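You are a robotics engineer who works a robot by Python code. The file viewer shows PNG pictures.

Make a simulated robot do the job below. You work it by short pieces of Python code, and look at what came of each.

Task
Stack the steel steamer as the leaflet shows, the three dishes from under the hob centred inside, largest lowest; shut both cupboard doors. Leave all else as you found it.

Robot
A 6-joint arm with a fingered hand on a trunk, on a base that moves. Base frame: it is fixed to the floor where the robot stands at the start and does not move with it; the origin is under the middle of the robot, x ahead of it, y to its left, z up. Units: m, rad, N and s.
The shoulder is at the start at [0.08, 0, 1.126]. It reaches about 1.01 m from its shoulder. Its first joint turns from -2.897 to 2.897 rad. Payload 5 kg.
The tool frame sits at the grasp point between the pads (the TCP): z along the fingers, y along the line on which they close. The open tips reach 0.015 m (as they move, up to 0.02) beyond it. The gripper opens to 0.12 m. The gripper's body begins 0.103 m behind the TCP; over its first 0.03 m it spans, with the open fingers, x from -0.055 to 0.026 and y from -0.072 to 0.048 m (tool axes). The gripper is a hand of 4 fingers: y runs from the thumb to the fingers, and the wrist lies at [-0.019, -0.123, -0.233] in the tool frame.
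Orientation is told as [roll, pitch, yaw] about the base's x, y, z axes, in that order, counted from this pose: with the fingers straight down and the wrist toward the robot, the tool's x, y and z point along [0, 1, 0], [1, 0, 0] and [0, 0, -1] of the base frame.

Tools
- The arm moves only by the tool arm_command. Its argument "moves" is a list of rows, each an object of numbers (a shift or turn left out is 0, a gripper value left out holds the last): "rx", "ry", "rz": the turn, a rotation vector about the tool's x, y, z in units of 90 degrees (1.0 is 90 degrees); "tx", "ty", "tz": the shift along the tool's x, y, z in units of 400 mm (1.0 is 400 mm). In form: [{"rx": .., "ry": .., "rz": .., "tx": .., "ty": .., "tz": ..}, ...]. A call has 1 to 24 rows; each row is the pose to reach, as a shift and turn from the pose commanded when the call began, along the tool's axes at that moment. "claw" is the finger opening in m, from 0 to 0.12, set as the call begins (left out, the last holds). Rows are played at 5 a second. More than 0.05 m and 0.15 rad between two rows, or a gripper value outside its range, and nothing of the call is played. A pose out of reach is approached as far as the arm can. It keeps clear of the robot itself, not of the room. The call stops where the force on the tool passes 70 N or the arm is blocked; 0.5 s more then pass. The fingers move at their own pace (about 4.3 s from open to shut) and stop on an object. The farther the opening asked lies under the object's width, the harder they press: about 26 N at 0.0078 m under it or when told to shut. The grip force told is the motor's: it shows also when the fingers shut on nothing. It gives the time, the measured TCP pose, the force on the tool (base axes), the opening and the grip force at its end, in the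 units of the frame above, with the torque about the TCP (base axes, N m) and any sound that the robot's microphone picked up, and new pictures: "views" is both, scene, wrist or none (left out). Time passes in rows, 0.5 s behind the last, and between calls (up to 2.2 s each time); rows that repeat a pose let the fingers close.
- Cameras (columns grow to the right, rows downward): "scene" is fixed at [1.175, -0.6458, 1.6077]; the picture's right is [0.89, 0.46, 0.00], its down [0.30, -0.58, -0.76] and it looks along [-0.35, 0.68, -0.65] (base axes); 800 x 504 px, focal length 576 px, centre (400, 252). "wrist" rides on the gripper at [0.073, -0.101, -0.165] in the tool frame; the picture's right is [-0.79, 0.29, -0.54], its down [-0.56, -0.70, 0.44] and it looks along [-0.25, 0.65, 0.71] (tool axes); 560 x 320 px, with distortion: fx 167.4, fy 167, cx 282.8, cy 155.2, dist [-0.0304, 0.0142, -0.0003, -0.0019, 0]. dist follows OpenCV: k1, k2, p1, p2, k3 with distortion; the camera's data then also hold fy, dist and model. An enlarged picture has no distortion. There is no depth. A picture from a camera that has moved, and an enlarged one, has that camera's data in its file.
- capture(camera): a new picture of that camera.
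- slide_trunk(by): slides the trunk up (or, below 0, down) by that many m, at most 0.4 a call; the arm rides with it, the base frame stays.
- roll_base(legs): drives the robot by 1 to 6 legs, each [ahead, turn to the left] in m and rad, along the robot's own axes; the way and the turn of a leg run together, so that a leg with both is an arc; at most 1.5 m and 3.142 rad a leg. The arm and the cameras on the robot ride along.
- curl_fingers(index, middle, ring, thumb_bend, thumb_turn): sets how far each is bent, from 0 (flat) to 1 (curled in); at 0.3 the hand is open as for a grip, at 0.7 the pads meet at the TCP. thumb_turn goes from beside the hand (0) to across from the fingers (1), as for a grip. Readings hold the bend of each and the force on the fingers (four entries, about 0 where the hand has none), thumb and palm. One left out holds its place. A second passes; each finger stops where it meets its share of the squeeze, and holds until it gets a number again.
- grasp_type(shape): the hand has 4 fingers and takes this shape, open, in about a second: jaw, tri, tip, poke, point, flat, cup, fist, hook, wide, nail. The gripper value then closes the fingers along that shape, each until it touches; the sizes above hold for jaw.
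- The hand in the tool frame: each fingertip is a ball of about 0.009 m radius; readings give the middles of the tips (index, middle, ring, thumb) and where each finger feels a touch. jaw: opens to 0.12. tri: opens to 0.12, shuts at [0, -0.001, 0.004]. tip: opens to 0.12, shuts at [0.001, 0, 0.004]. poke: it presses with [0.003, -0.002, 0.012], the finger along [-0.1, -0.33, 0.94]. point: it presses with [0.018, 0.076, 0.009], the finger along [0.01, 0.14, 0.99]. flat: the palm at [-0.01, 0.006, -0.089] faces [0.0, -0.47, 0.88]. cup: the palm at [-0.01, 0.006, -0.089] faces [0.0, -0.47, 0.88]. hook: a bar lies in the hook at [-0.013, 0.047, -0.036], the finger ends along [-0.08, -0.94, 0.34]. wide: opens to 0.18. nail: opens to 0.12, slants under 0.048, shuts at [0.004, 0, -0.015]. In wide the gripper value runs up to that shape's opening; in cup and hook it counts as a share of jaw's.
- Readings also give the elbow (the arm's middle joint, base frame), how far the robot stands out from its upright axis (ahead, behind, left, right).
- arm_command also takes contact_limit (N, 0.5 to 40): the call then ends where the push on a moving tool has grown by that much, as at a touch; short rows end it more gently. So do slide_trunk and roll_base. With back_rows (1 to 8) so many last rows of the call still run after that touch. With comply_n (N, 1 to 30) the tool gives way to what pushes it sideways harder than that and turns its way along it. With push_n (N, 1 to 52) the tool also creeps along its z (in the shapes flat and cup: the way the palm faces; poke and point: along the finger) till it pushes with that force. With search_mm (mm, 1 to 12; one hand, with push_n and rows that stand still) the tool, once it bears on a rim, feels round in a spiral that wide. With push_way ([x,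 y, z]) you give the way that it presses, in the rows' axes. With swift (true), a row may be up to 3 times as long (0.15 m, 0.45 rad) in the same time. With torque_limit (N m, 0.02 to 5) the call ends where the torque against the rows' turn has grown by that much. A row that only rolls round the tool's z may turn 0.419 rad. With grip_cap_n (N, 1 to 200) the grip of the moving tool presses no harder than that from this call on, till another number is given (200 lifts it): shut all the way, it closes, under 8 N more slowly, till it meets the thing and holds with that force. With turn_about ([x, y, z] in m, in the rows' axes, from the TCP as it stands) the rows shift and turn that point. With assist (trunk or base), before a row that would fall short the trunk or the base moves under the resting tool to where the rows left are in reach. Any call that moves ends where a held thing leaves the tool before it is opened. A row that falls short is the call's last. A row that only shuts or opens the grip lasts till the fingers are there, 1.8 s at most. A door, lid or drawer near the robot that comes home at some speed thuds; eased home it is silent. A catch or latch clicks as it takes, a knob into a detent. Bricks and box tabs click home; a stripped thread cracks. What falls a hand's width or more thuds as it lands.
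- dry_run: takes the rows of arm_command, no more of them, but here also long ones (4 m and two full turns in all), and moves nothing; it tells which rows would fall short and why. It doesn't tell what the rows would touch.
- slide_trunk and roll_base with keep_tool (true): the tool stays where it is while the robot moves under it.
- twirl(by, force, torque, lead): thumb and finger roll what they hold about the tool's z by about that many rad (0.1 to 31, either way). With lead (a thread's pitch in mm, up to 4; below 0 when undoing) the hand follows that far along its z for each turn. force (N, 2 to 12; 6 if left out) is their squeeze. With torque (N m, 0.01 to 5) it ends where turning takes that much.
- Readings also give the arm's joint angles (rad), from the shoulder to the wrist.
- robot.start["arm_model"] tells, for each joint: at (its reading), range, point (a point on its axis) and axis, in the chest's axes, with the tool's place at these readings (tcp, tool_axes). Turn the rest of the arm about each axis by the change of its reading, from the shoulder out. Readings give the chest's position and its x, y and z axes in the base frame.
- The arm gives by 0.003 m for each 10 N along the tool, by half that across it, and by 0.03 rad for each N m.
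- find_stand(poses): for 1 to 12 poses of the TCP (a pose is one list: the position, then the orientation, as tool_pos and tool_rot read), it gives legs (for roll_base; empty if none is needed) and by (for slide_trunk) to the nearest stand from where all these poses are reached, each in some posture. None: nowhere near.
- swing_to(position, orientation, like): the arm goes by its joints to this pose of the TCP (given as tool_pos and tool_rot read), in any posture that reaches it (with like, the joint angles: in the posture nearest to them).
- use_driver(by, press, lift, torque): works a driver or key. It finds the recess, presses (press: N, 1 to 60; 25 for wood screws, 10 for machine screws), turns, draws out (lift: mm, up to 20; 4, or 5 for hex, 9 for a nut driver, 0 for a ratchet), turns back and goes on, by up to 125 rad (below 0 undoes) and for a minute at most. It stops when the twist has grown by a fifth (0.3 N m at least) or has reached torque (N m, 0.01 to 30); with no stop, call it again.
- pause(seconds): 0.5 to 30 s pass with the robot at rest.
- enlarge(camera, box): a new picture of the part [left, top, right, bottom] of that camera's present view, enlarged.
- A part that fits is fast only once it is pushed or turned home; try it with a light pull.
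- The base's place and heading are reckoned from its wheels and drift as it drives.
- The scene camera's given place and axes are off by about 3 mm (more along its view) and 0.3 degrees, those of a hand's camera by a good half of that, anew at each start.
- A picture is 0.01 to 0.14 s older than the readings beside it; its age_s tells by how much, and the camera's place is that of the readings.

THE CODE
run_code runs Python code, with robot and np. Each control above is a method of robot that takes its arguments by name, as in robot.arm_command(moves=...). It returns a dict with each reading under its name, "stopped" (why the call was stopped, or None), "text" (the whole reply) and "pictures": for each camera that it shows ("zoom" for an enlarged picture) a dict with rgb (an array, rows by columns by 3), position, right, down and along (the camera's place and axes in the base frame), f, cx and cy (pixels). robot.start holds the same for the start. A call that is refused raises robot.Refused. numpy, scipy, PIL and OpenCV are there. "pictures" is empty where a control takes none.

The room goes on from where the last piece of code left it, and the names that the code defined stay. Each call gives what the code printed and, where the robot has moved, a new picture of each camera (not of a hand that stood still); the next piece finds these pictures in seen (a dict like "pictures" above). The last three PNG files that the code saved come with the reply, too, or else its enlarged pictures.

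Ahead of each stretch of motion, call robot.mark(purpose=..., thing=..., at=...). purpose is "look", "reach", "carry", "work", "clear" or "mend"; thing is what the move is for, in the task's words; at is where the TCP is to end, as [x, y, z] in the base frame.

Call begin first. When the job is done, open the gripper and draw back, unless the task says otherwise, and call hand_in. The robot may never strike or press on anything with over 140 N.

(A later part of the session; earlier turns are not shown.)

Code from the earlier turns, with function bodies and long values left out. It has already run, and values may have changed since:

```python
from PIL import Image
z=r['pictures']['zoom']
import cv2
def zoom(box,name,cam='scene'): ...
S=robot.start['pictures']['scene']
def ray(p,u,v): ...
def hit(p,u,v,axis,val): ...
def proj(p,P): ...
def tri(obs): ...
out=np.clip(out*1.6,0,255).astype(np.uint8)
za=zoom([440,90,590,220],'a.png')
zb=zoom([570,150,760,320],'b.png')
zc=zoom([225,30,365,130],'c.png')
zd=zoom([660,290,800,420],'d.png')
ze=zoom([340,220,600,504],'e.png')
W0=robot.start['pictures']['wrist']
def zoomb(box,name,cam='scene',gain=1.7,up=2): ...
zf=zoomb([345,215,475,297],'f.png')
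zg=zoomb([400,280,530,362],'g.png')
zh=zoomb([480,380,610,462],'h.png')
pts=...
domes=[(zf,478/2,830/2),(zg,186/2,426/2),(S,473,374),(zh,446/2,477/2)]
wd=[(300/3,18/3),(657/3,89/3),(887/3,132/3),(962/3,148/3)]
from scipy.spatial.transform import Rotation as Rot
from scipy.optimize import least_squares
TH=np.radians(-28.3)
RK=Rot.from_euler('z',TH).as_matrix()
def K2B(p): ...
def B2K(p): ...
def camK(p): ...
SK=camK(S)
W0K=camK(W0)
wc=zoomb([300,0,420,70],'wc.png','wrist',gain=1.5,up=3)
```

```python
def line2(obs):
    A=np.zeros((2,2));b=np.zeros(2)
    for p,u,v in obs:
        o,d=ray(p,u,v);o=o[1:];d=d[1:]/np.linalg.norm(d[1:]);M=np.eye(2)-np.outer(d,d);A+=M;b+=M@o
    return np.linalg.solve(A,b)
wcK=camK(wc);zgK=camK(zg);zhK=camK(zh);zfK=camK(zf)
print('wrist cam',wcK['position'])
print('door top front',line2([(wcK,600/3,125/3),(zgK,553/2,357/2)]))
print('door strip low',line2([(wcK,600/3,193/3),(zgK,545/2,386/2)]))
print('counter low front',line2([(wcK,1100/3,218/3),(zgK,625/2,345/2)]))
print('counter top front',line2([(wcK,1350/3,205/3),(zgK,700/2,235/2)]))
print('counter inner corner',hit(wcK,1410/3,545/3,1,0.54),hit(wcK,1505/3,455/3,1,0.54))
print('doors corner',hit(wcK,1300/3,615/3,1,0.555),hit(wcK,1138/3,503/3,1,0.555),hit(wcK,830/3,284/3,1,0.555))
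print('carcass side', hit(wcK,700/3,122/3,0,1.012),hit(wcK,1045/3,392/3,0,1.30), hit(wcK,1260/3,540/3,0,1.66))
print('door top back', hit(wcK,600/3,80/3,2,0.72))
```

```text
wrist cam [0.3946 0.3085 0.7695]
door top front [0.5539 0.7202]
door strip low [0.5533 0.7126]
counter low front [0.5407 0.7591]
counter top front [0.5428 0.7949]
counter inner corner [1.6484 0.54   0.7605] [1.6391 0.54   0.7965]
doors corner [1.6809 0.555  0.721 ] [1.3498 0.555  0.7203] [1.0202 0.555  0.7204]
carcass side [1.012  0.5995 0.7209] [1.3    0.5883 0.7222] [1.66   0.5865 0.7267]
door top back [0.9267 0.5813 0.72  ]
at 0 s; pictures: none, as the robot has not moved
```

```python
AM=robot.start['arm_model']
Q0=np.array(AM['at']);QR=np.array(AM['range']);JP=np.array(AM['point']);JA=np.array(AM['axis'])
TCP0=np.array(AM['tcp']);R0=np.array(AM['tool_axes']).T
IDX=[0,1,3,4,5,6]
def rodr(a,t):
    a=a/np.linalg.norm(a);Kx=np.array([[0,-a[2],a[1]],[a[2],0,-a[0]],[-a[1],a[0],0]])
    return np.eye(3)+np.sin(t)*Kx+(1-np.cos(t))*Kx@Kx
def fk(q,full=False):
    R=np.eye(3);t=np.zeros(3);P=[];A=[]
    for i in IDX:
        P.append(R@JP[i]+t);A.append(R@JA[i])
        Ri=rodr(JA[i],q[i]-Q0[i]); t=t+R@(JP[i]-Ri@JP[i]); R=R@Ri
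    if full: return R@TCP0+t,R@R0,np.array(P),np.array(A)
    return R@TCP0+t,R@R0
RREF=np.array([[0,1,0],[1,0,0],[0,0,-1]],float).T
def rpy2R(r): return Rot.from_euler('xyz',r).as_matrix()@RREF
def R2rpy(R): return Rot.from_matrix(R@RREF.T).as_euler('xyz')
p,R,P,A=fk(np.zeros(7),True);print(p,R,P,A)
print('wrist in tool',R0.T@(JP[5]-TCP0),R0.T@(JP[6]-TCP0),R0.T@JA[6])
for px in [(0,375),(25,363),(0,504),(100,504),(228,283),(290,272)]: print(px,hit(SK,*px,2,0))
print('counter left front',hit(SK,229,88,2,0.80))
for px in [(389,187),(626,384),(761,288)]: print('hob',hit(SK,*px,2,0.81))
zi=zoomb([230,235,360,385],'i.png',gain=2.0); zj=zoomb([280,310,360,385],'j.png',gain=2.2); zk=zoomb([0,0,300,330],'k.png',gain=1.6)
```

```text
[ 0.038   0.0194 -1.0071] [[ 0.0001  0.7986 -0.6018]
 [ 1.     -0.      0.0001]
 [ 0.     -0.6018 -0.7986]] [[ 0.08    0.      0.1051]
 [ 0.08    0.      0.0001]
 [ 0.1186  0.     -0.407 ]
 [ 0.0799  0.     -0.5159]
 [ 0.08    0.     -0.7469]
 [ 0.0801  0.     -0.817 ]] [[ 0.      0.     -1.    ]
 [-0.0001 -1.      0.    ]
 [-0.0001 -1.     -0.    ]
 [ 0.0001 -0.     -1.    ]
 [-0.0001 -1.      0.    ]
 [ 0.      0.     -1.    ]]
wrist in tool [-0.0194 -0.123  -0.233 ] [-0.0194 -0.0808 -0.1771] [0.     0.6018 0.7986]
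(0, 375) [-0.4625 -0.4453  0.    ]
(25, 363) [-0.4712 -0.366   0.    ]
(0, 504) [ 0.0475 -0.5045  0.    ]
(100, 504) [ 0.2091 -0.2699  0.    ]
(228, 283) [-0.456   0.3775  0.    ]
(290, 272) [-0.3733  0.6145  0.    ]
counter left front [-0.4423  0.5378  0.8   ]
hob [0.3463 0.6401 0.81  ]
hob [1.0659 0.6405 0.81  ]
hob [1.0662 1.0521 0.81  ]
at 0 s; pictures: i.png, j.png, k.png
```

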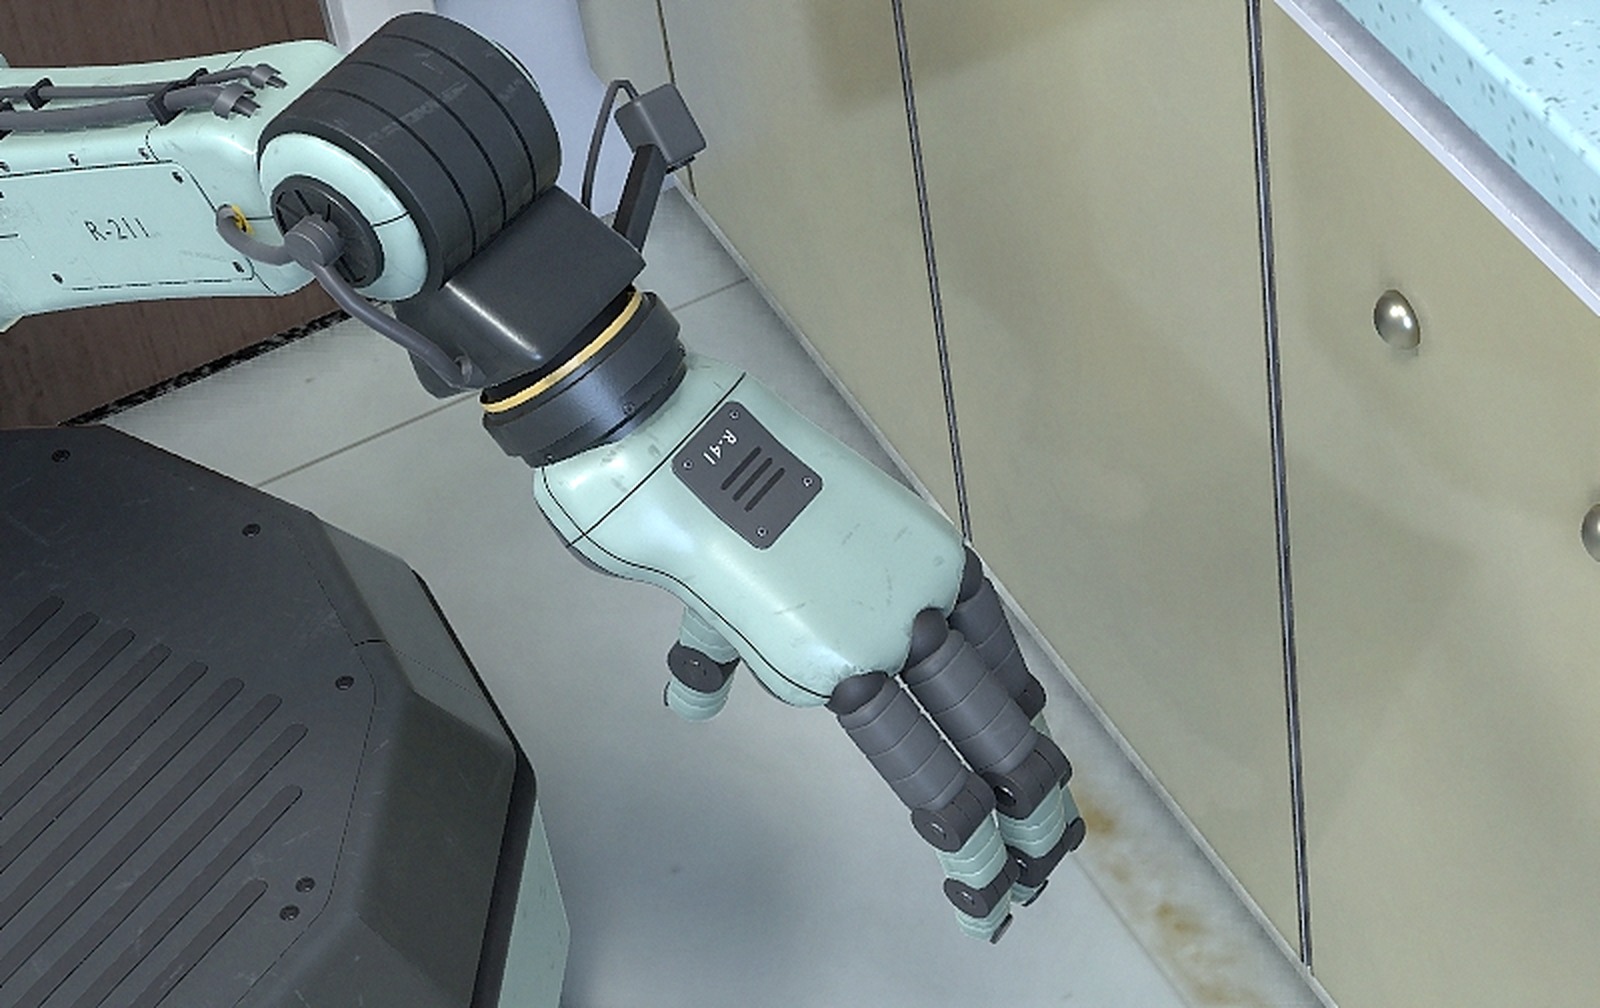

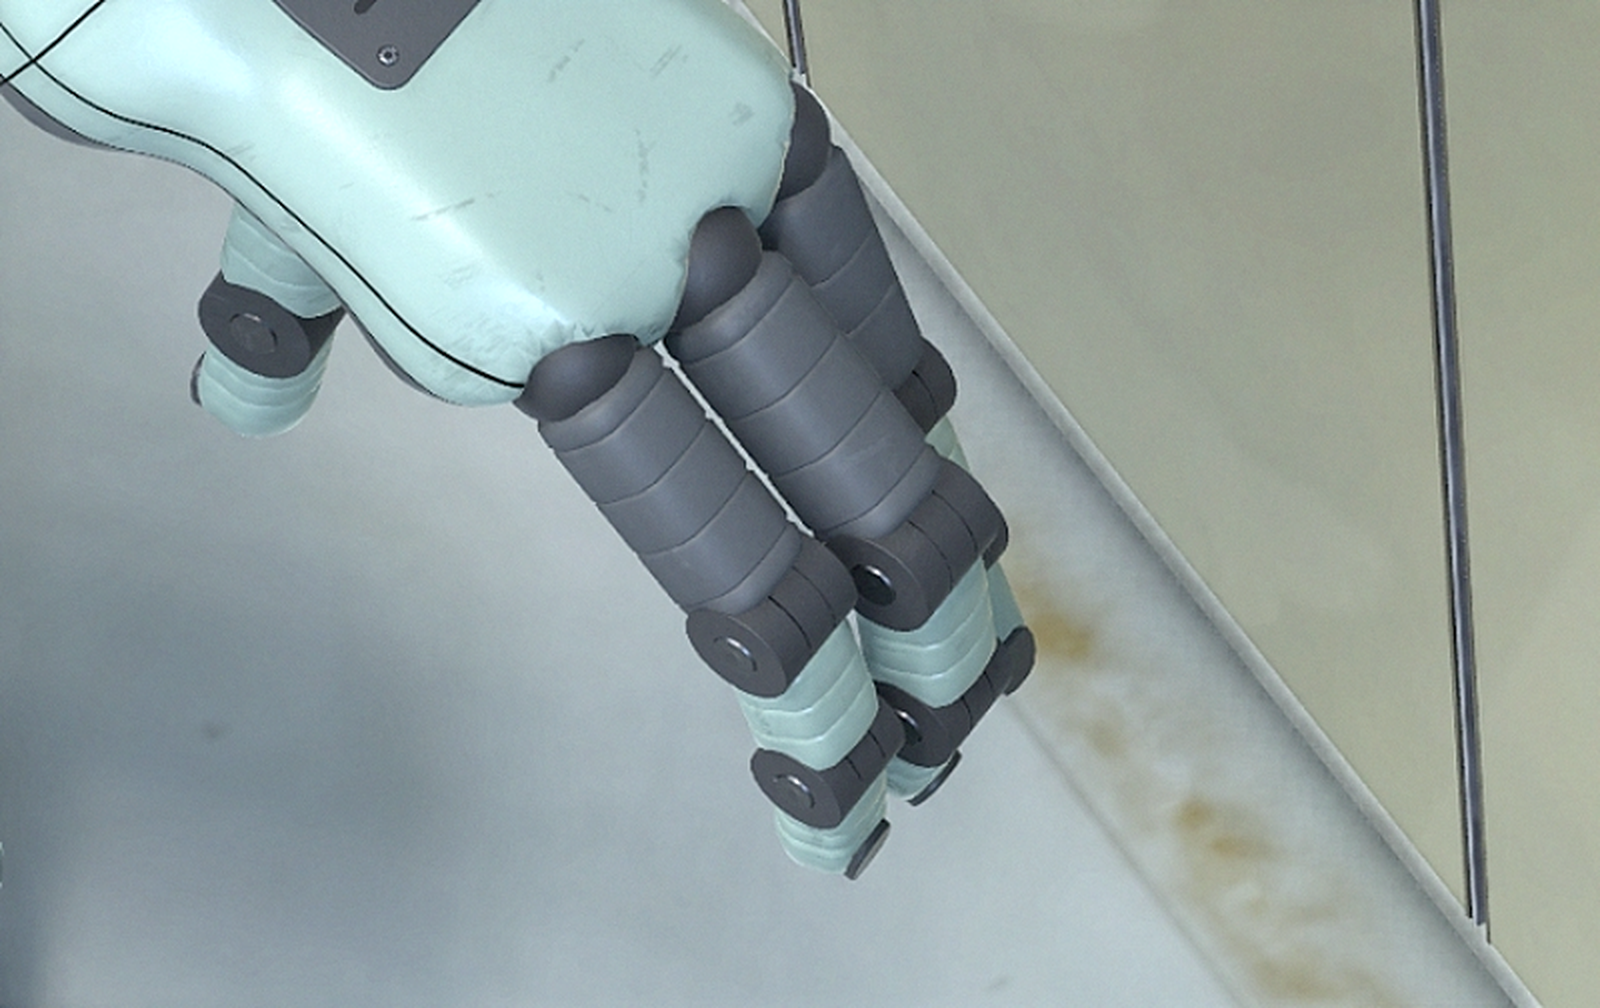

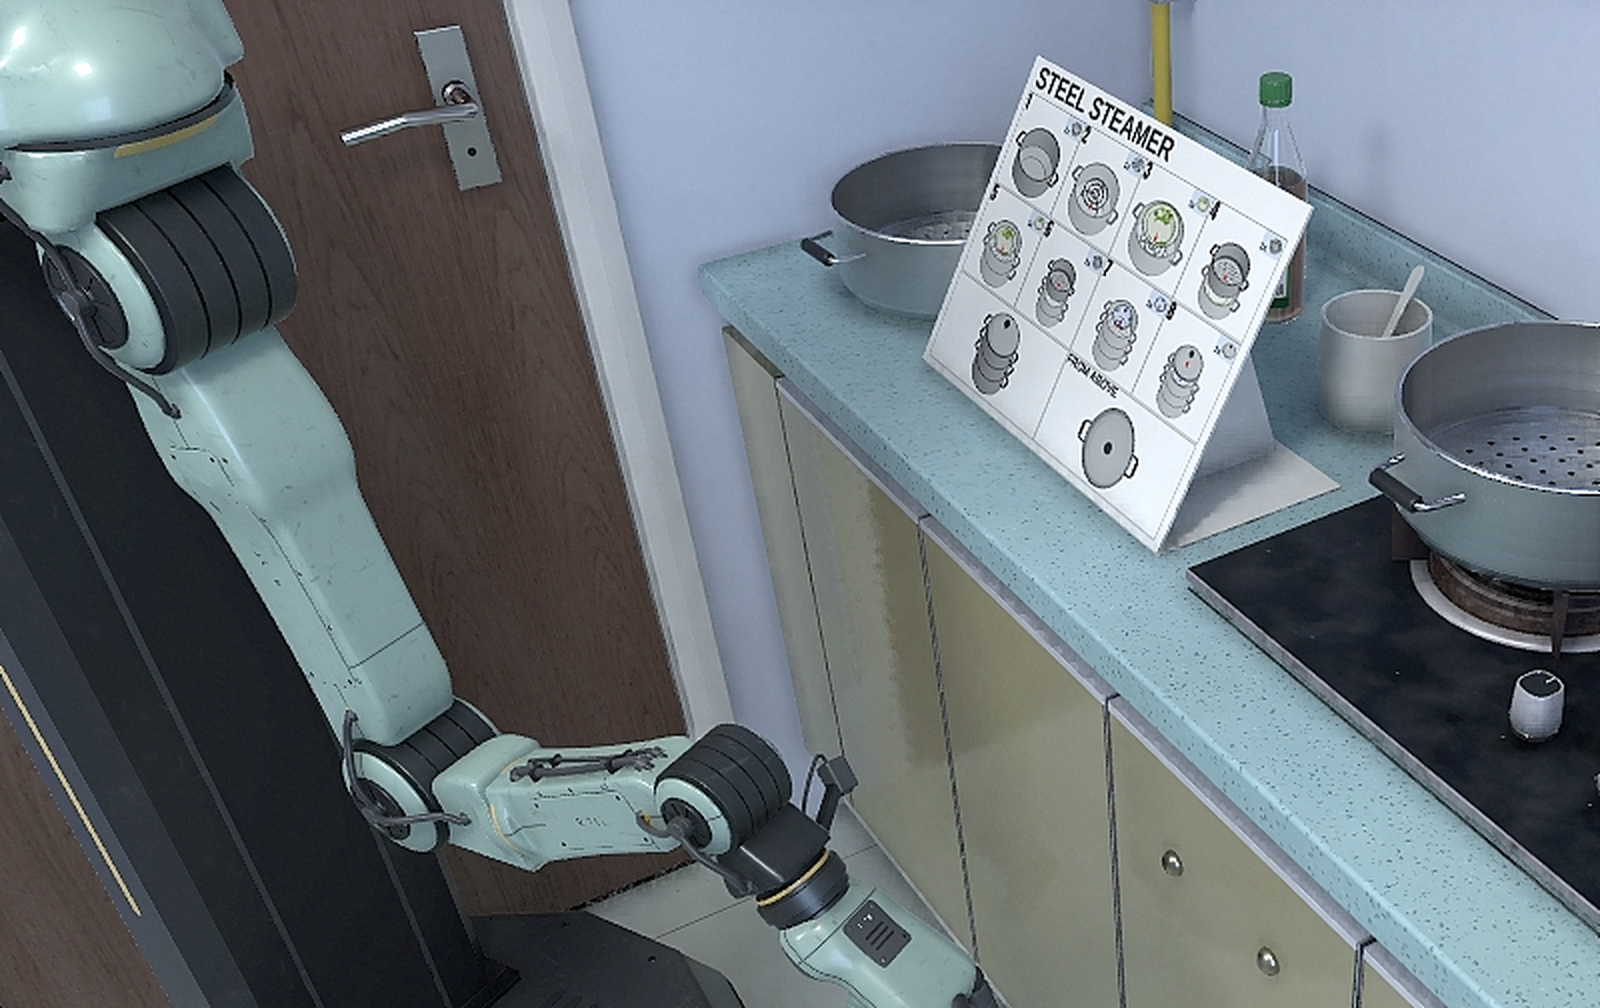

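```python
def camT(p,pos,R):
    q=dict(p);q['position']=R.T@(np.array(p['position'])-pos)
    for k in ('right','down','along'): q[k]=R.T@np.array(p[k])
    return q
pT=np.array(robot.start['tool_pos']);RT=rpy2R(robot.start['tool_rot'])
zjT=camT(zj,pT,RT)
print('MCP',hit(zjT,580/2,385/2,0,-0.038),'PIP',hit(zjT,735/2,650/2,0,-0.047),'DIP',hit(zjT,793/2,785/2,0,-0.046),'thumbIP',hit(zjT,252/2,330/2,0,-0.011))
print('tips proj',proj(zjT,np.array(robot.start['fingertips']))*2)
def fitcirc(p,pxs,z):
    P=np.array([hit(p,u,v,2,z)[:2] for u,v in pxs])
    A=np.c_[2*P,np.ones(len(P))];s=np.linalg.lstsq(A,(P**2).sum(1),rcond=None)[0]
    r=np.sqrt(s[2]+s[0]**2+s[1]**2)
    return s[:2],round(float(r),4),round(float(np.std(np.linalg.norm(P-s[:2],axis=1))),4)
zaK,zbK,zcK,zdK=camK(za),camK(zb),camK(zc),camK(zd)
pot_px=[(167,138),(200,82),(320,52),(450,73),(560,130),(618,220),(575,280),(450,303),(320,277),(220,222)]
t1_px=[(174,150),(220,90),(370,57),(500,77),(590,122),(628,185),(570,252),(420,278),(300,257),(210,212)]
t2_px=[(277,172),(330,122),(420,93),(520,84),(500,250),(420,248),(340,231),(295,205)]
for z_ in (0.90,0.92,0.94,0.96,0.98,1.0):
    print(z_,'pot',fitcirc(zbK,pot_px,z_),'t1',fitcirc(zaK,t1_px,z_),'t2',fitcirc(zcK,t2_px,z_))
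print('burner R',fitcirc(zbK,[(152,360),(180,410),(250,462),(330,484),(400,481),(460,457),(485,415)],0.812))
print('burner L',fitcirc(zaK,[(194,370),(215,420),(280,462),(350,478),(430,476),(510,447),(544,395)],0.812))
print('t2 bottom',fitcirc(zcK,[(312,322),(335,348),(370,367),(410,377),(455,380)],0.80))
print('lid',fitcirc(zdK,[(583,200),(600,140),(650,100),(720,82),(600,290),(650,365),(720,432),(790,480)],0.805))
zK=camK(z)
print('leaflet bottom',hit(zK,210,301,2,0.802),hit(zK,425,479,2,0.802),hit(zK,592,418,2,0.80))
a=hit(zK,210,301,2,0.802);b=hit(zK,425,479,2,0.802)
print('leaflet top',hit(zK,316,23,0,a[0]),hit(zK,567,162,0,b[0]))
```

```text
MCP [-0.038   0.0377 -0.0884] PIP [-0.047   0.0681 -0.0514] DIP [-0.046   0.0748 -0.0209] thumbIP [-0.011  -0.0546 -0.0265]
tips proj [[946.4597 632.4833]
 [886.556  730.5   ]
 [806.7201 811.4982]
 [244.9593 370.9502]]
0.9 pot (array([0.8401, 0.996 ]), 0.1501, 0.0005) t1 (array([0.4287, 0.9679]), 0.146, 0.0007) t2 (array([-0.2498,  0.7568]), 0.1293, 0.001)
0.92 pot (array([0.8542, 0.9675]), 0.1458, 0.0005) t1 (array([0.4545, 0.9403]), 0.1419, 0.0007) t2 (array([-0.2049,  0.735 ]), 0.1257, 0.0009)
0.94 pot (array([0.8684, 0.939 ]), 0.1416, 0.0005) t1 (array([0.4803, 0.9126]), 0.1377, 0.0007) t2 (array([-0.1599,  0.7133]), 0.122, 0.0009)
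0.96 pot (array([0.8825, 0.9105]), 0.1374, 0.0005) t1 (array([0.506 , 0.8849]), 0.1336, 0.0007) t2 (array([-0.115 ,  0.6916]), 0.1183, 0.0009)
0.98 pot (array([0.8967, 0.8821]), 0.1331, 0.0005) t1 (array([0.5318, 0.8572]), 0.1295, 0.0006) t2 (array([-0.07  ,  0.6699]), 0.1147, 0.0008)
1.0 pot (array([0.9108, 0.8536]), 0.1289, 0.0005) t1 (array([0.5576, 0.8295]), 0.1254, 0.0006) t2 (array([-0.0251,  0.6482]), 0.111, 0.0008)
burner R (array([0.9005, 0.8754]), 0.1093, 0.0012)
burner L (array([0.5134, 0.8752]), 0.1098, 0.0013)
t2 bottom (array([-0.275 ,  0.7561]), 0.1124, 0.0008)
lid (array([1.247 , 0.9652]), 0.1411, 0.0007)
leaflet bottom [-0.1187  0.6384  0.802 ] [0.2996 0.6405 0.802 ] [0.299  0.8311 0.8   ]
leaflet top [-0.1187  0.7888  1.0631] [0.2996 0.7899 1.0624]
at 0 s; pictures: none, as the robot has not moved
```

```python
for px in [(413,275),(445,318),(420,318),(350,318),(280,318),(100,318)]: print(px,hit(W0K,*px,2,0))
print(hit(W0K,500,160,0,1.665),hit(W0K,559,150,0,2.26))
# base geometry
for px in [(53,400),(62,435),(112,462),(170,453),(215,425),(247,385),(255,350),(238,318),(190,299)]:
    print(px,[np.round(hit(S,*px,2,zz)[:2],3) for zz in (0.15,0.2,0.25)])
wd_=zoomb([330,230,520,320],'wd.png','wrist',gain=1.8,up=2)
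im=Image.fromarray(out)
a=im.crop((1100,110,1470,430)).resize((925,800),Image.LANCZOS);b=im.crop((380,430,750,750)).resize((925,800),Image.LANCZOS)
c=Image.new('RGB',(1850,800));c.paste(a,(0,0));c.paste(b,(925,0));c.save('icons.png')
zl=zoomb([0,280,280,504],'l.png',gain=2.0)
```

```text
(413, 275) [ 1.5815 -0.9072  0.    ]
(445, 318) [ 1.596  -1.2754  0.    ]
(420, 318) [ 1.352  -1.0042 -0.    ]
(350, 318) [ 0.8933 -0.4852  0.    ]
(280, 318) [ 0.6175 -0.1694  0.    ]
(100, 318) [0.2486 0.2603 0.    ]
[ 1.665  -0.2568  0.7593] [ 2.26   -0.5522  0.9672]
(53, 400) [array([-0.223, -0.204]), array([-0.175, -0.22 ]), array([-0.127, -0.235])]
(62, 435) [array([-0.098, -0.273]), array([-0.054, -0.286]), array([-0.011, -0.299])]
(112, 462) [array([ 0.095, -0.268]), array([ 0.132, -0.281]), array([ 0.169, -0.293])]
(170, 453) [array([ 0.216, -0.175]), array([ 0.249, -0.191]), array([ 0.282, -0.207])]
(215, 425) [array([ 0.268, -0.049]), array([ 0.299, -0.069]), array([ 0.33, -0.09])]
(247, 385) [array([0.261, 0.105]), array([0.292, 0.08 ]), array([0.323, 0.054])]
(255, 350) [array([0.196, 0.228]), array([0.229, 0.198]), array([0.263, 0.168])]
(238, 318) [array([0.054, 0.315]), array([0.093, 0.282]), array([0.131, 0.249])]
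(190, 299) [array([-0.158,  0.31 ]), array([-0.112,  0.277]), array([-0.067,  0.244])]
at 0 s; pictures: wd.png, icons.png, l.png
```

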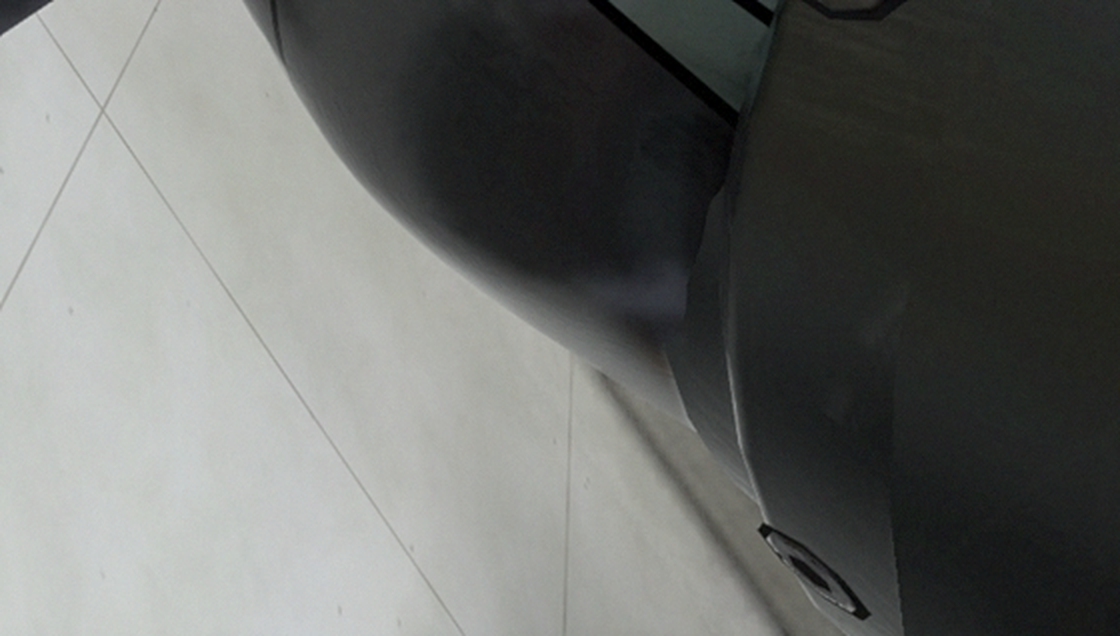

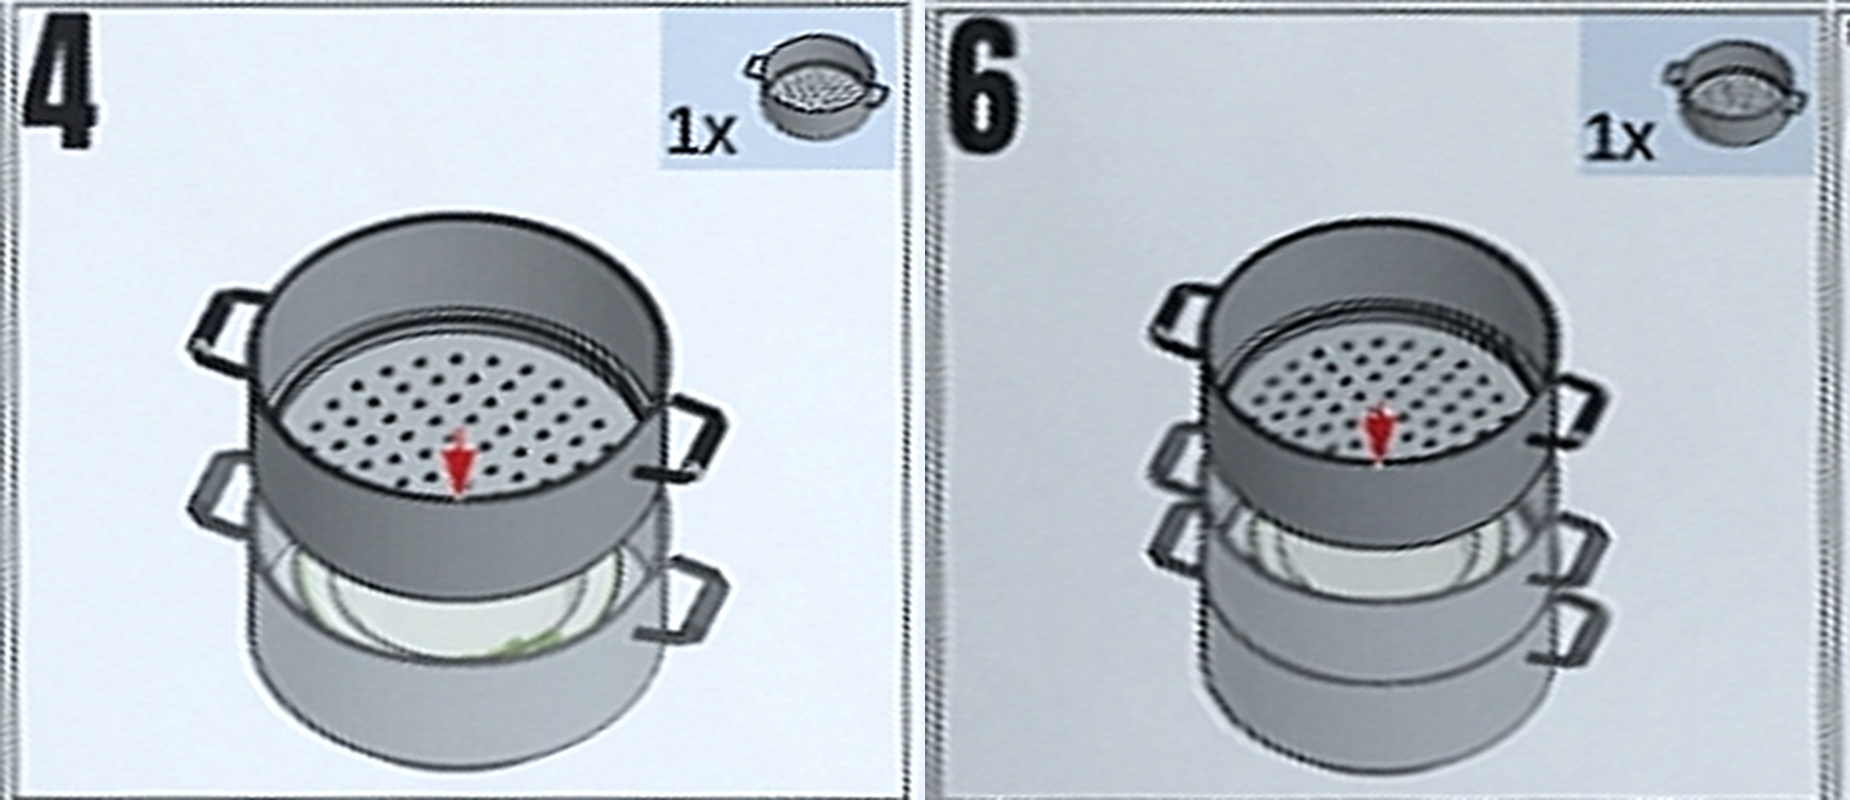

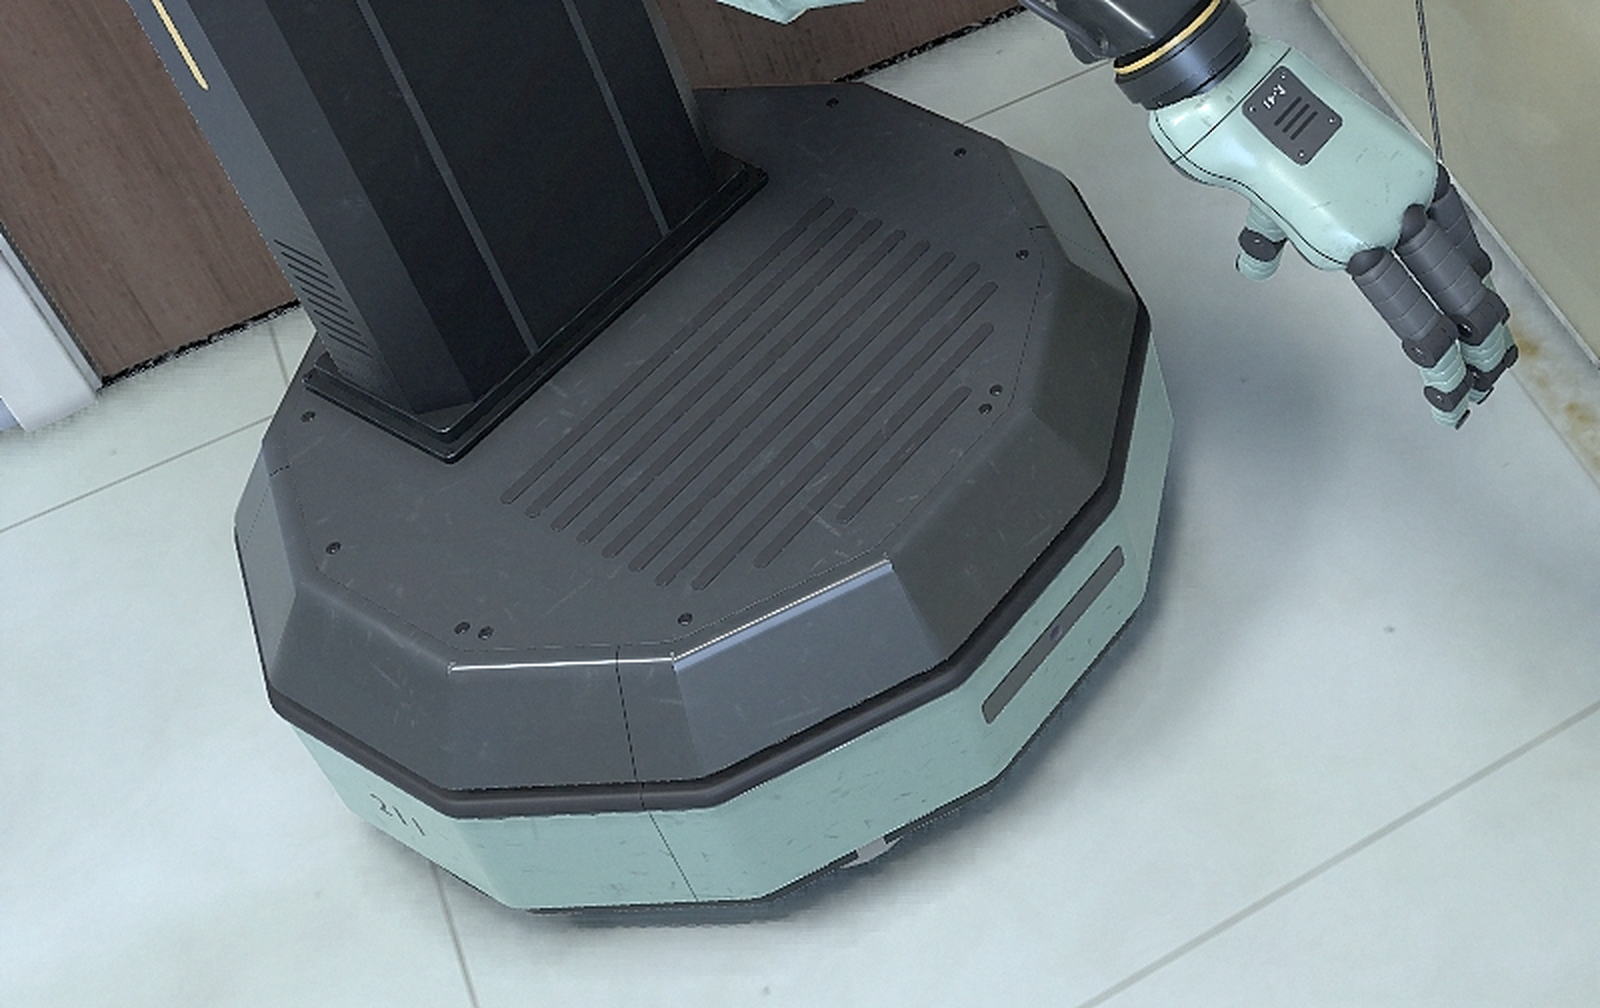

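```python
from scipy.spatial.transform import Slerp
class St: pass
st=St(); st.r=robot.start; st.Rc=RK.T.copy(); st.tc=np.zeros(3); st.cmd=None
def o2k(p): return st.Rc@np.asarray(p,float)+st.tc
def k2o(p): return st.Rc.T@(np.asarray(p,float)-st.tc)
def pose(r=None):
    r=r or st.r
    return o2k(r['tool_pos']), st.Rc@rpy2R(r['tool_rot'])
def cmdpose():
    if st.cmd is None: return pose()
    return o2k(st.cmd[0]),st.Rc@st.cmd[1]
def chest(r=None):
    r=r or st.r
    return o2k(r['chest position']), st.Rc@np.array(r['chest axes']).T
def basepose():
    x,y,h=st.r['robot x, y, heading'];p=o2k([x,y,0]);d=st.Rc@[np.cos(h),np.sin(h),0]
    return np.array([p[0],p[1],np.arctan2(d[1],d[0])])
def wcam(p):
    q=dict(p);q['position']=o2k(p['position'])
    for k in ('right','down','along'): q[k]=st.Rc@np.array(p[k])
    return q
def Rz(d): return Rot.from_euler('z',d,degrees=True).as_matrix()
def ori(az,pitch,roll=0):
    # tool z points to azimuth az (K frame), 'pitch' below level; fingers (y) on top at roll 0
    a,t=np.radians(az),np.radians(pitch)
    zz=np.array([np.cos(a)*np.cos(t),np.sin(a)*np.cos(t),-np.sin(t)]);xx=np.array([-np.sin(a),np.cos(a),0])
    return np.c_[xx,np.cross(zz,xx),zz]@Rz(roll)
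def mkchest(u,n,hd,zc): return np.array([u,n,zc]),Rz(hd)
def ik(p,R,ch,q,it=60):
    pc=ch[1].T@(p-ch[0]);Rc=ch[1].T@R;q=np.array(q,float)
    for _ in range(it):
        t,Rt,P,A=fk(q,True)
        e=np.r_[pc-t,0.3*Rot.from_matrix(Rc@Rt.T).as_rotvec()]
        if np.linalg.norm(e)<1e-4: break
        J=np.r_[np.cross(A,t-P).T,0.3*A.T]
        dq=J.T@np.linalg.solve(J@J.T+1e-4*np.eye(6),e);dq*=min(1,0.3/np.abs(dq).max())
        q[IDX]+=dq;q=np.clip(q,QR[:,0],QR[:,1])
    return q,float(np.linalg.norm(e))
def armpts(q,ch):
    t,Rt,P,A=fk(q,True);return P@ch[1].T+ch[0]
def resample(way,v=0.04,w=0.12,ease=True,rnd=0):
    P=np.array([a for a,b in way]);Rs=Rot.from_matrix(np.array([b for a,b in way]))
    d=np.maximum(np.maximum(np.linalg.norm(np.diff(P,axis=0),axis=1)/v,(Rs[:-1].inv()*Rs[1:]).magnitude()/w),1e-6)
    s=np.r_[0,np.cumsum(d)];L=s[-1]
    n=max(1,int(np.ceil(L+(1.3 if ease and L>1.5 else 0))))
    wt=np.ones(n)
    if ease and L>1.5: wt[0]=0.6;wt[-1]=0.35;wt[-2]=min(wt[-2],0.75)
    ss=np.clip(np.cumsum(wt)/wt.sum()*L,0,L);sl=Slerp(s,Rs)
    def at(x): return np.array([np.interp(x,s,P[:,i]) for i in range(3)])
    out=[]
    for x in ss:
        h=min(rnd,x,L-x)
        out.append((np.mean([at(x+k) for k in np.linspace(-h,h,7)],0),sl([x]).as_matrix()[0]))
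    return out
def torows(ps,ref):
    p0,R0_=ref;rows=[]
    for p,R in ps:
        t=R0_.T@(p-p0)/0.4;rv=Rot.from_matrix(R0_.T@R).as_rotvec()/(np.pi/2)
        rows.append(dict(tx=float(t[0]),ty=float(t[1]),tz=float(t[2]),rx=float(rv[0]),ry=float(rv[1]),rz=float(rv[2])))
    return rows
KNOWN=('clock','tool_pos','tool_rot','contact_force','torque','finger_gap','gripper_force','shape','bend','finger forces','fingertips','joint angles','elbow','trunk travel','robot x','stands out','chest ')
def show(r=None):
    r=r or st.r;p,R=pose(r)
    print('t',r['clock'],'stop',r['stopped'],'TCP',p,'z',R[:,2],'y',R[:,1])
    print(' F',np.round(st.Rc@r['contact_force'],1),'T',np.round(st.Rc@r['torque'],2),'gap',r['finger_gap'],'grip',r['gripper_force'],'ff',r['finger forces'],'bend',r['bend'])
    print(' q',r['joint angles'],'chest z',r['chest position'][2],'base',basepose())
    for l in r['text'].split('\n'):
        if l.strip() and not l.startswith(KNOWN): print('  |',l)
def play(ps,**kw):
    nch=int(np.ceil(len(ps)/24));k=int(np.ceil(len(ps)/nch))
    for i in range(0,len(ps),k):
        c=ps[i:i+k];r=robot.arm_command(moves=torows(c,cmdpose()),**kw);st.r=r
        st.cmd=(k2o(c[-1][0]),st.Rc.T@c[-1][1])
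        if r['stopped'] or 'comply_n' in kw or 'push_n' in kw: st.cmd=None
        if r['stopped']: break
    show();return r
def move(way,v=0.04,w=0.12,rnd=0,ease=True,hold=0,**kw):
    ps=resample([cmdpose()]+[(np.array(a,float),b) for a,b in way],v,w,ease,rnd)
    return play(ps+[ps[-1]]*hold,**kw)
def upd(r,keep=False):
    st.r=r
    if not keep: st.cmd=None
    show();return r
def mark(purpose,thing,p): robot.mark(purpose=purpose,thing=thing,at=[round(float(x),4) for x in k2o(p)])
def trace(way,ch,q,every=3,v=0.04,w=0.12):
    ps=[way[0]]+resample(way,v,w)
    for i,(p,R) in enumerate(ps):
        q,e=ik(p,R,ch,q)
        if i%every==0 or e>2e-3 or i==len(ps)-1:
            A=armpts(q,ch);print(i,np.round(p,3),'q',np.round(q[IDX],2),'e',round(e,4),'elb',np.round(A[2],2),'wr',np.round(A[4],2))
    return q
TIPM=np.array([-0.014,0.0693,0.0044])
def tippose(t,R): return np.array(t,float)-R@TIPM,R
def doorpt(side,phi,rad,back,z):
    # side -1: left door A (hinge left), +1: right door B ; back: distance behind the front face
    h=np.array([0.357,0.556]) if side<0 else np.array([1.022,0.556])
    f=np.radians(phi);d=np.array([-side*np.cos(f),-np.sin(f)]);b=np.array([-side*np.sin(f),np.cos(f)])
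    return np.r_[h+rad*d+(back-0.002)*b,z]
ch=mkchest(0.70,-0.22,90,1.125)
way=[tippose([0.635,0.48,0.735],ori(90,20)),tippose([0.635,0.589,0.714],ori(90,38))]
for phi,pit,yaw in [(10,42,5),(20,55,10),(35,68,15),(50,75,15),(70,78,10),(90,78,0)]:
    way.append(tippose(doorpt(-1,phi,0.275,0.035,0.705),ori(90-yaw,pit)))
trace(way,ch,Q0,2)
```

```text
0 [0.621 0.452 0.671] q [-0.18 -0.08  1.53  0.39  0.46 -0.41] e 0.0 elb [ 0.7  -0.14  0.72] wr [0.64 0.19 0.64]
2 [0.621 0.506 0.666] q [-0.15  0.02  1.54  0.94  0.19 -0.94] e 0.0 elb [ 0.69 -0.09  0.72] wr [0.64 0.24 0.68]
4 [0.617 0.508 0.658] q [-0.2   0.04  1.63  2.15  0.31 -2.15] e 0.0 elb [ 0.69 -0.08  0.72] wr [0.62 0.25 0.72]
6 [0.606 0.45  0.666] q [-0.31 -0.02  1.87  2.42  0.71 -2.42] e 0.0 elb [ 0.69 -0.11  0.72] wr [0.59 0.21 0.77]
8 [0.579 0.384 0.679] q [-0.45 -0.02  2.07  2.48  1.16 -2.47] e 0.0 elb [ 0.69 -0.11  0.72] wr [0.55 0.17 0.84]
10 [0.538 0.319 0.689] q [-0.6  -0.01  2.18  2.48  1.47 -2.46] e 0.0 elb [ 0.68 -0.11  0.72] wr [0.51 0.14 0.88]
12 [0.483 0.266 0.694] q [-0.79 -0.01  2.23  2.44  1.63 -2.41] e 0.0 elb [ 0.67 -0.11  0.72] wr [0.47 0.09 0.89]
14 [0.416 0.228 0.695] q [-0.95  0.03  2.2   2.43  1.67 -2.39] e 0.0 elb [ 0.66 -0.11  0.72] wr [0.42 0.06 0.9 ]
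16 [0.376 0.212 0.695] q [-1.03  0.06  2.17  2.44  1.66 -2.39] e 0.0 elb [ 0.65 -0.11  0.72] wr [0.4  0.04 0.9 ]
at 0 s; pictures: none, as the robot has not moved
```

```python
for nb,zc_ in [(-0.30,0.85),(-0.30,0.80)]:
  ch=mkchest(0.69,nb,90,zc_)
  for side in (-1,1):
    print('==',nb,zc_,side)
    u0=doorpt(side,0,0.275,0,0)[0]
    way=[tippose([u0,0.49,0.735],ori(90,22)),tippose([u0,0.589,0.714],ori(90,38))]
    for phi,pit,yaw in [(10,42,3),(20,55,5),(35,65,5),(50,70,0),(70,70,-8),(95,70,-15)]:
        way.append(tippose(doorpt(side,phi,0.275,0.035,0.705),ori(90+side*yaw,pit)))
    trace(way,ch,Q0,3)
```

```text
== -0.3 0.85 -1
0 [0.618 0.46  0.672] q [-0.13  0.23  2.01 -0.29 -0.43  0.24] e 0.0001 elb [ 0.67 -0.09  0.46] wr [0.64 0.2  0.65]
3 [0.618 0.535 0.661] q [-0.11  0.48  1.84 -0.17 -0.78  0.12] e 0.0 elb [0.67 0.   0.51] wr [0.64 0.28 0.71]
6 [0.608 0.437 0.668] q [-0.19  0.5   2.13 -0.27 -1.38  0.14] e 0.0 elb [0.65 0.   0.51] wr [0.61 0.2  0.79]
9 [0.563 0.331 0.683] q [-0.32  0.57  2.34 -0.33 -1.89  0.08] e 0.0 elb [0.61 0.02 0.53] wr [0.57 0.13 0.85]
11 [0.514 0.272 0.685] q [-0.45  0.57  2.45 -0.36 -2.01  0.05] e 0.0121 elb [0.58 0.01 0.53] wr [0.55 0.08 0.86]
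12 [0.484 0.247 0.685] q [-0.53  0.57  2.49 -0.39 -2.01  0.04] e 0.0235 elb [ 0.56 -0.    0.53] wr [0.53 0.06 0.86]
13 [0.449 0.233 0.685] q [-0.62  0.57  2.47 -0.42 -2.01  0.05] e 0.0198 elb [ 0.54 -0.01  0.53] wr [0.5  0.04 0.86]
14 [0.411 0.223 0.685] q [-0.71  0.58  2.44 -0.46 -2.01  0.07] e 0.0103 elb [ 0.52 -0.03  0.53] wr [0.47 0.04 0.86]
15 [0.383 0.215 0.685] q [-0.77  0.59  2.4  -0.48 -2.01  0.08] e 0.0022 elb [ 0.51 -0.03  0.53] wr [0.45 0.03 0.86]
16 [0.37  0.211 0.685] q [-0.79  0.59  2.39 -0.49 -2.    0.09] e 0.0 elb [ 0.51 -0.04  0.53] wr [0.44 0.03 0.86]
== -0.3 0.85 1
0 [0.733 0.46  0.672] q [ 0.15  0.24  2.01  0.35 -0.43 -0.28] e 0.0001 elb [ 0.71 -0.09  0.46] wr [0.75 0.2  0.65]
3 [0.733 0.535 0.661] q [ 0.13  0.49  1.83  0.19 -0.78 -0.14] e 0.0 elb [0.72 0.   0.51] wr [0.75 0.28 0.71]
6 [0.743 0.437 0.668] q [ 0.21  0.5   2.12  0.29 -1.36 -0.15] e 0.0 elb [0.74 0.   0.51] wr [0.78 0.2  0.78]
9 [0.787 0.332 0.682] q [ 0.34  0.57  2.33  0.35 -1.88 -0.09] e 0.0 elb [0.78 0.02 0.53] wr [0.82 0.13 0.85]
11 [0.837 0.275 0.685] q [ 0.48  0.58  2.44  0.38 -2.01 -0.06] e 0.0092 elb [0.81 0.01 0.53] wr [0.84 0.08 0.86]
12 [0.867 0.25  0.685] q [ 0.56  0.57  2.48  0.41 -2.01 -0.05] e 0.0205 elb [ 0.82 -0.01  0.53] wr [0.86 0.05 0.86]
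13 [0.903 0.238 0.685] q [ 0.65  0.57  2.46  0.45 -2.01 -0.06] e 0.0165 elb [ 0.84 -0.02  0.53] wr [0.89 0.04 0.86]
14 [0.941 0.229 0.685] q [ 0.73  0.58  2.42  0.48 -2.01 -0.08] e 0.0071 elb [ 0.86 -0.03  0.53] wr [0.92 0.03 0.86]
15 [0.969 0.222 0.685] q [ 0.79  0.59  2.39  0.5  -2.01 -0.09] e 0.0 elb [ 0.87 -0.04  0.53] wr [0.94 0.03 0.86]
16 [0.982 0.218 0.685] q [ 0.82  0.59  2.37  0.51 -2.   -0.1 ] e 0.0 elb [ 0.88 -0.04  0.53] wr [0.95 0.02 0.86]
== -0.3 0.8 -1
0 [0.618 0.46  0.672] q [-0.13  0.31  2.08 -0.23 -0.57  0.16] e 0.0 elb [ 0.67 -0.06  0.42] wr [0.64 0.2  0.65]
3 [0.618 0.535 0.661] q [-0.11  0.56  1.88 -0.15 -0.9   0.1 ] e 0.0 elb [0.66 0.03 0.48] wr [0.64 0.28 0.71]
6 [0.608 0.437 0.668] q [-0.19  0.61  2.14 -0.27 -1.5   0.11] e 0.0 elb [0.64 0.04 0.49] wr [0.61 0.2  0.79]
9 [0.563 0.331 0.683] q [-0.32  0.71  2.33 -0.35 -2.01  0.04] e 0.0013 elb [0.6  0.06 0.52] wr [0.57 0.13 0.85]
10 [0.543 0.298 0.685] q [-0.38  0.74  2.39 -0.37 -2.01  0.01] e 0.0504 elb [0.58 0.06 0.52] wr [0.56 0.1  0.86]
11 [0.514 0.272 0.685] q [-0.45  0.73  2.44 -0.4  -2.01 -0.01] e 0.0674 elb [0.56 0.05 0.52] wr [0.55 0.08 0.86]
12 [0.484 0.247 0.685] q [-0.54  0.73  2.48 -0.43 -2.01 -0.04] e 0.0818 elb [0.54 0.04 0.52] wr [0.53 0.05 0.87]
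13 [0.449 0.233 0.685] q [-0.63  0.73  2.46 -0.47 -2.01 -0.03] e 0.0753 elb [0.51 0.02 0.52] wr [0.5  0.04 0.86]
14 [0.411 0.223 0.685] q [-0.71  0.73  2.42 -0.5  -2.01 -0.01] e 0.0616 elb [0.49 0.01 0.52] wr [0.47 0.03 0.86]
15 [0.383 0.215 0.685] q [-0.77  0.74  2.39 -0.52 -2.01  0.01] e 0.0505 elb [ 0.48 -0.    0.52] wr [0.45 0.03 0.86]
16 [0.37  0.211 0.685] q [-0.79  0.74  2.37 -0.52 -2.01  0.02] e 0.0451 elb [ 0.47 -0.01  0.52] wr [0.44 0.03 0.86]
== -0.3 0.8 1
0 [0.733 0.46  0.672] q [ 0.15  0.31  2.08  0.27 -0.57 -0.19] e 0.0 elb [ 0.71 -0.06  0.42] wr [0.75 0.2  0.65]
3 [0.733 0.535 0.661] q [ 0.13  0.57  1.87  0.17 -0.9  -0.11] e 0.0 elb [0.72 0.03 0.48] wr [0.75 0.28 0.71]
6 [0.743 0.437 0.668] q [ 0.21  0.61  2.13  0.29 -1.48 -0.12] e 0.0 elb [0.75 0.04 0.49] wr [0.78 0.2  0.78]
9 [0.787 0.332 0.682] q [ 0.34  0.71  2.32  0.37 -2.   -0.05] e 0.0 elb [0.79 0.06 0.52] wr [0.82 0.13 0.85]
10 [0.807 0.299 0.685] q [ 0.4   0.74  2.38  0.39 -2.01 -0.01] e 0.046 elb [0.81 0.06 0.52] wr [0.83 0.1  0.86]
11 [0.837 0.275 0.685] q [ 0.48  0.73  2.43  0.42 -2.01  0.01] e 0.0627 elb [0.83 0.05 0.52] wr [0.84 0.08 0.86]
12 [0.867 0.25  0.685] q [ 0.57  0.73  2.47  0.46 -2.01  0.03] e 0.0768 elb [0.85 0.03 0.52] wr [0.86 0.05 0.86]
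13 [0.903 0.238 0.685] q [ 0.65  0.73  2.45  0.49 -2.01  0.02] e 0.0701 elb [0.87 0.02 0.52] wr [0.89 0.04 0.86]
14 [0.941 0.229 0.685] q [ 0.74  0.73  2.41  0.52 -2.01  0.  ] e 0.0567 elb [0.89 0.   0.52] wr [0.92 0.03 0.86]
15 [0.969 0.222 0.685] q [ 0.79  0.74  2.38  0.54 -2.01 -0.02] e 0.0458 elb [ 0.91 -0.01  0.52] wr [0.94 0.03 0.86]
16 [0.982 0.218 0.685] q [ 0.82  0.74  2.36  0.54 -2.01 -0.03] e 0.0406 elb [ 0.91 -0.01  0.53] wr [0.95 0.02 0.86]
at 0 s; pictures: none, as the robot has not moved
```

```python
def simlegs(b,legs,pts=False):
    x,y,h=b;P=[]
    for a,t in legs:
        for i in range(40):
            x+=a/40*np.cos(h+t/80);y+=a/40*np.sin(h+t/80);h+=t/40;P.append((x,y,h))
    return np.array(P) if pts else np.array([x,y,h])
def plan3(goal,a1,a3,t0=0.,L0=0.5):
    b=basepose();g=np.array([goal[0],goal[1],np.radians(goal[2])])
    mk=lambda v:[[a1,float(v[0])],[float(v[1]),0.],[a3,float(g[2]-b[2]-v[0])]]
    s=least_squares(lambda v:(simlegs(b,mk(v))-g)[:2],[t0,L0]);return mk(s.x)
legs=plan3([0.69,-0.30,90],0.15,0.30,-1.0);print(legs)
P=simlegs(basepose(),legs,True);H=P[:,:2]+0.69*np.c_[np.cos(P[:,2]),np.sin(P[:,2])]
print(H.max(0),H.min(0),P.min(0))
assert H[:,1].max()<0.45 and H[:,0].max()<1.5 and H[:,1].min()>-0.95
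mark('reach','cupboard doors under the hob',[0.68,0.295,0.607])
r=upd(robot.roll_base(legs=legs))
```

```text
[[0.15, -1.323267827580697], [0.4911084548446499, 0.0], [0.3, 2.4001359760611987]]
[1.2662 0.39  ] [ 0.6071 -0.8933] [ 0.0071 -0.425  -0.8293]
t 13.7 stop None TCP [0.6654 0.2898 0.6046] z [ 0.    -0.001 -1.   ] y [-0.0021  1.     -0.001 ]
 F [-0.6  1.1  0.6] T [-0.    0.02 -0.01] gap 0.1199 grip 0.0 ff [0.1, 0.0, 0.1, 0.0, 0.1, 0.1] bend [0.3, 0.3, 0.3, 0.3, 0.97]
 q [0.024, 0.079, 0.0, 1.95, 0.014, -1.382, -0.023] chest z 1.1253 base [ 0.6761 -0.3089  1.5729]
  | cut short: leg 3
at 14 s; pictures: scene, wrist
```

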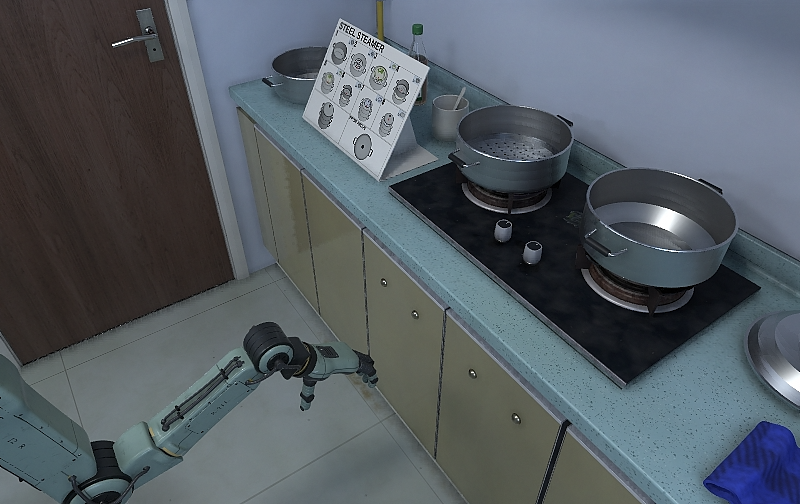

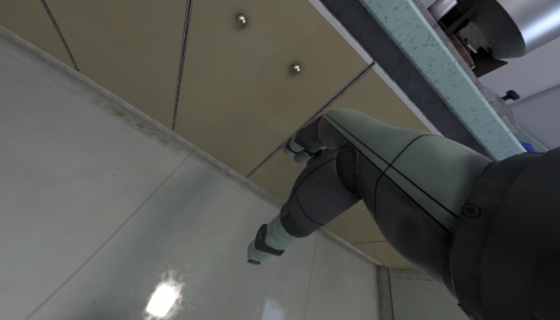

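```python
W1=seen['wrist'];W1K=wcam(W1)
print(hit(W1K,241,20,1,0.5525),hit(W1K,295.5,68,1,0.5525),hit(W1K,374,62,1,0.554))
def overlay(z,name,Ps,gain=1.8,up=2,K=None):
    K=K or camK(z)
    im=np.clip(255*(z['rgb']/255.*gain)**0.85,0,255).astype(np.uint8)
    im=cv2.resize(im,None,fx=up,fy=up,interpolation=cv2.INTER_CUBIC)
    if len(Ps):
        Ps=np.array(Ps);ok=(Ps-K['position'])@K['along']>0.01
        for u,v in proj(K,Ps[ok]):
            if abs(u)<1e4 and abs(v)<1e4: cv2.circle(im,(int(round(u*up)),int(round(v*up))),2,(255,0,0),-1)
    Image.fromarray(im).save(name)
def zoomat(P,name,wd=133,Ps=[],gain=1.8):
    u,v=proj(SK,P)[0];h=wd*0.63
    u=min(max(u,wd/2),800-wd/2);v=min(max(v,h/2),504-h/2)
    z=robot.enlarge(camera='scene',box=[int(u-wd/2),int(v-h/2),int(u+wd/2),int(v+h/2)])['pictures']['zoom']
    overlay(z,name,Ps,gain);return camK(z)
def wzoom(box,name,Ps=[],gain=1.5,up=3):
    z=robot.enlarge(camera='wrist',box=box)['pictures']['zoom'];K=wcam(z)
    overlay(z,name,Ps,gain,up,K);return K
def tips(r=None):
    r=r or st.r;p,R=pose(r);return np.array(r['fingertips'])@R.T+p
p,R=pose()
zh1=zoomat(p+[0,-0.02,0.06],'a.png',150,tips(),2.2)
w1z=wzoom([210,0,420,120],'b.png')
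```

```text
[0.4613 0.5525 0.614 ] [0.5962 0.5525 0.6148] [0.7023 0.554  0.7195]
at 14 s; pictures: a.png, b.png
```

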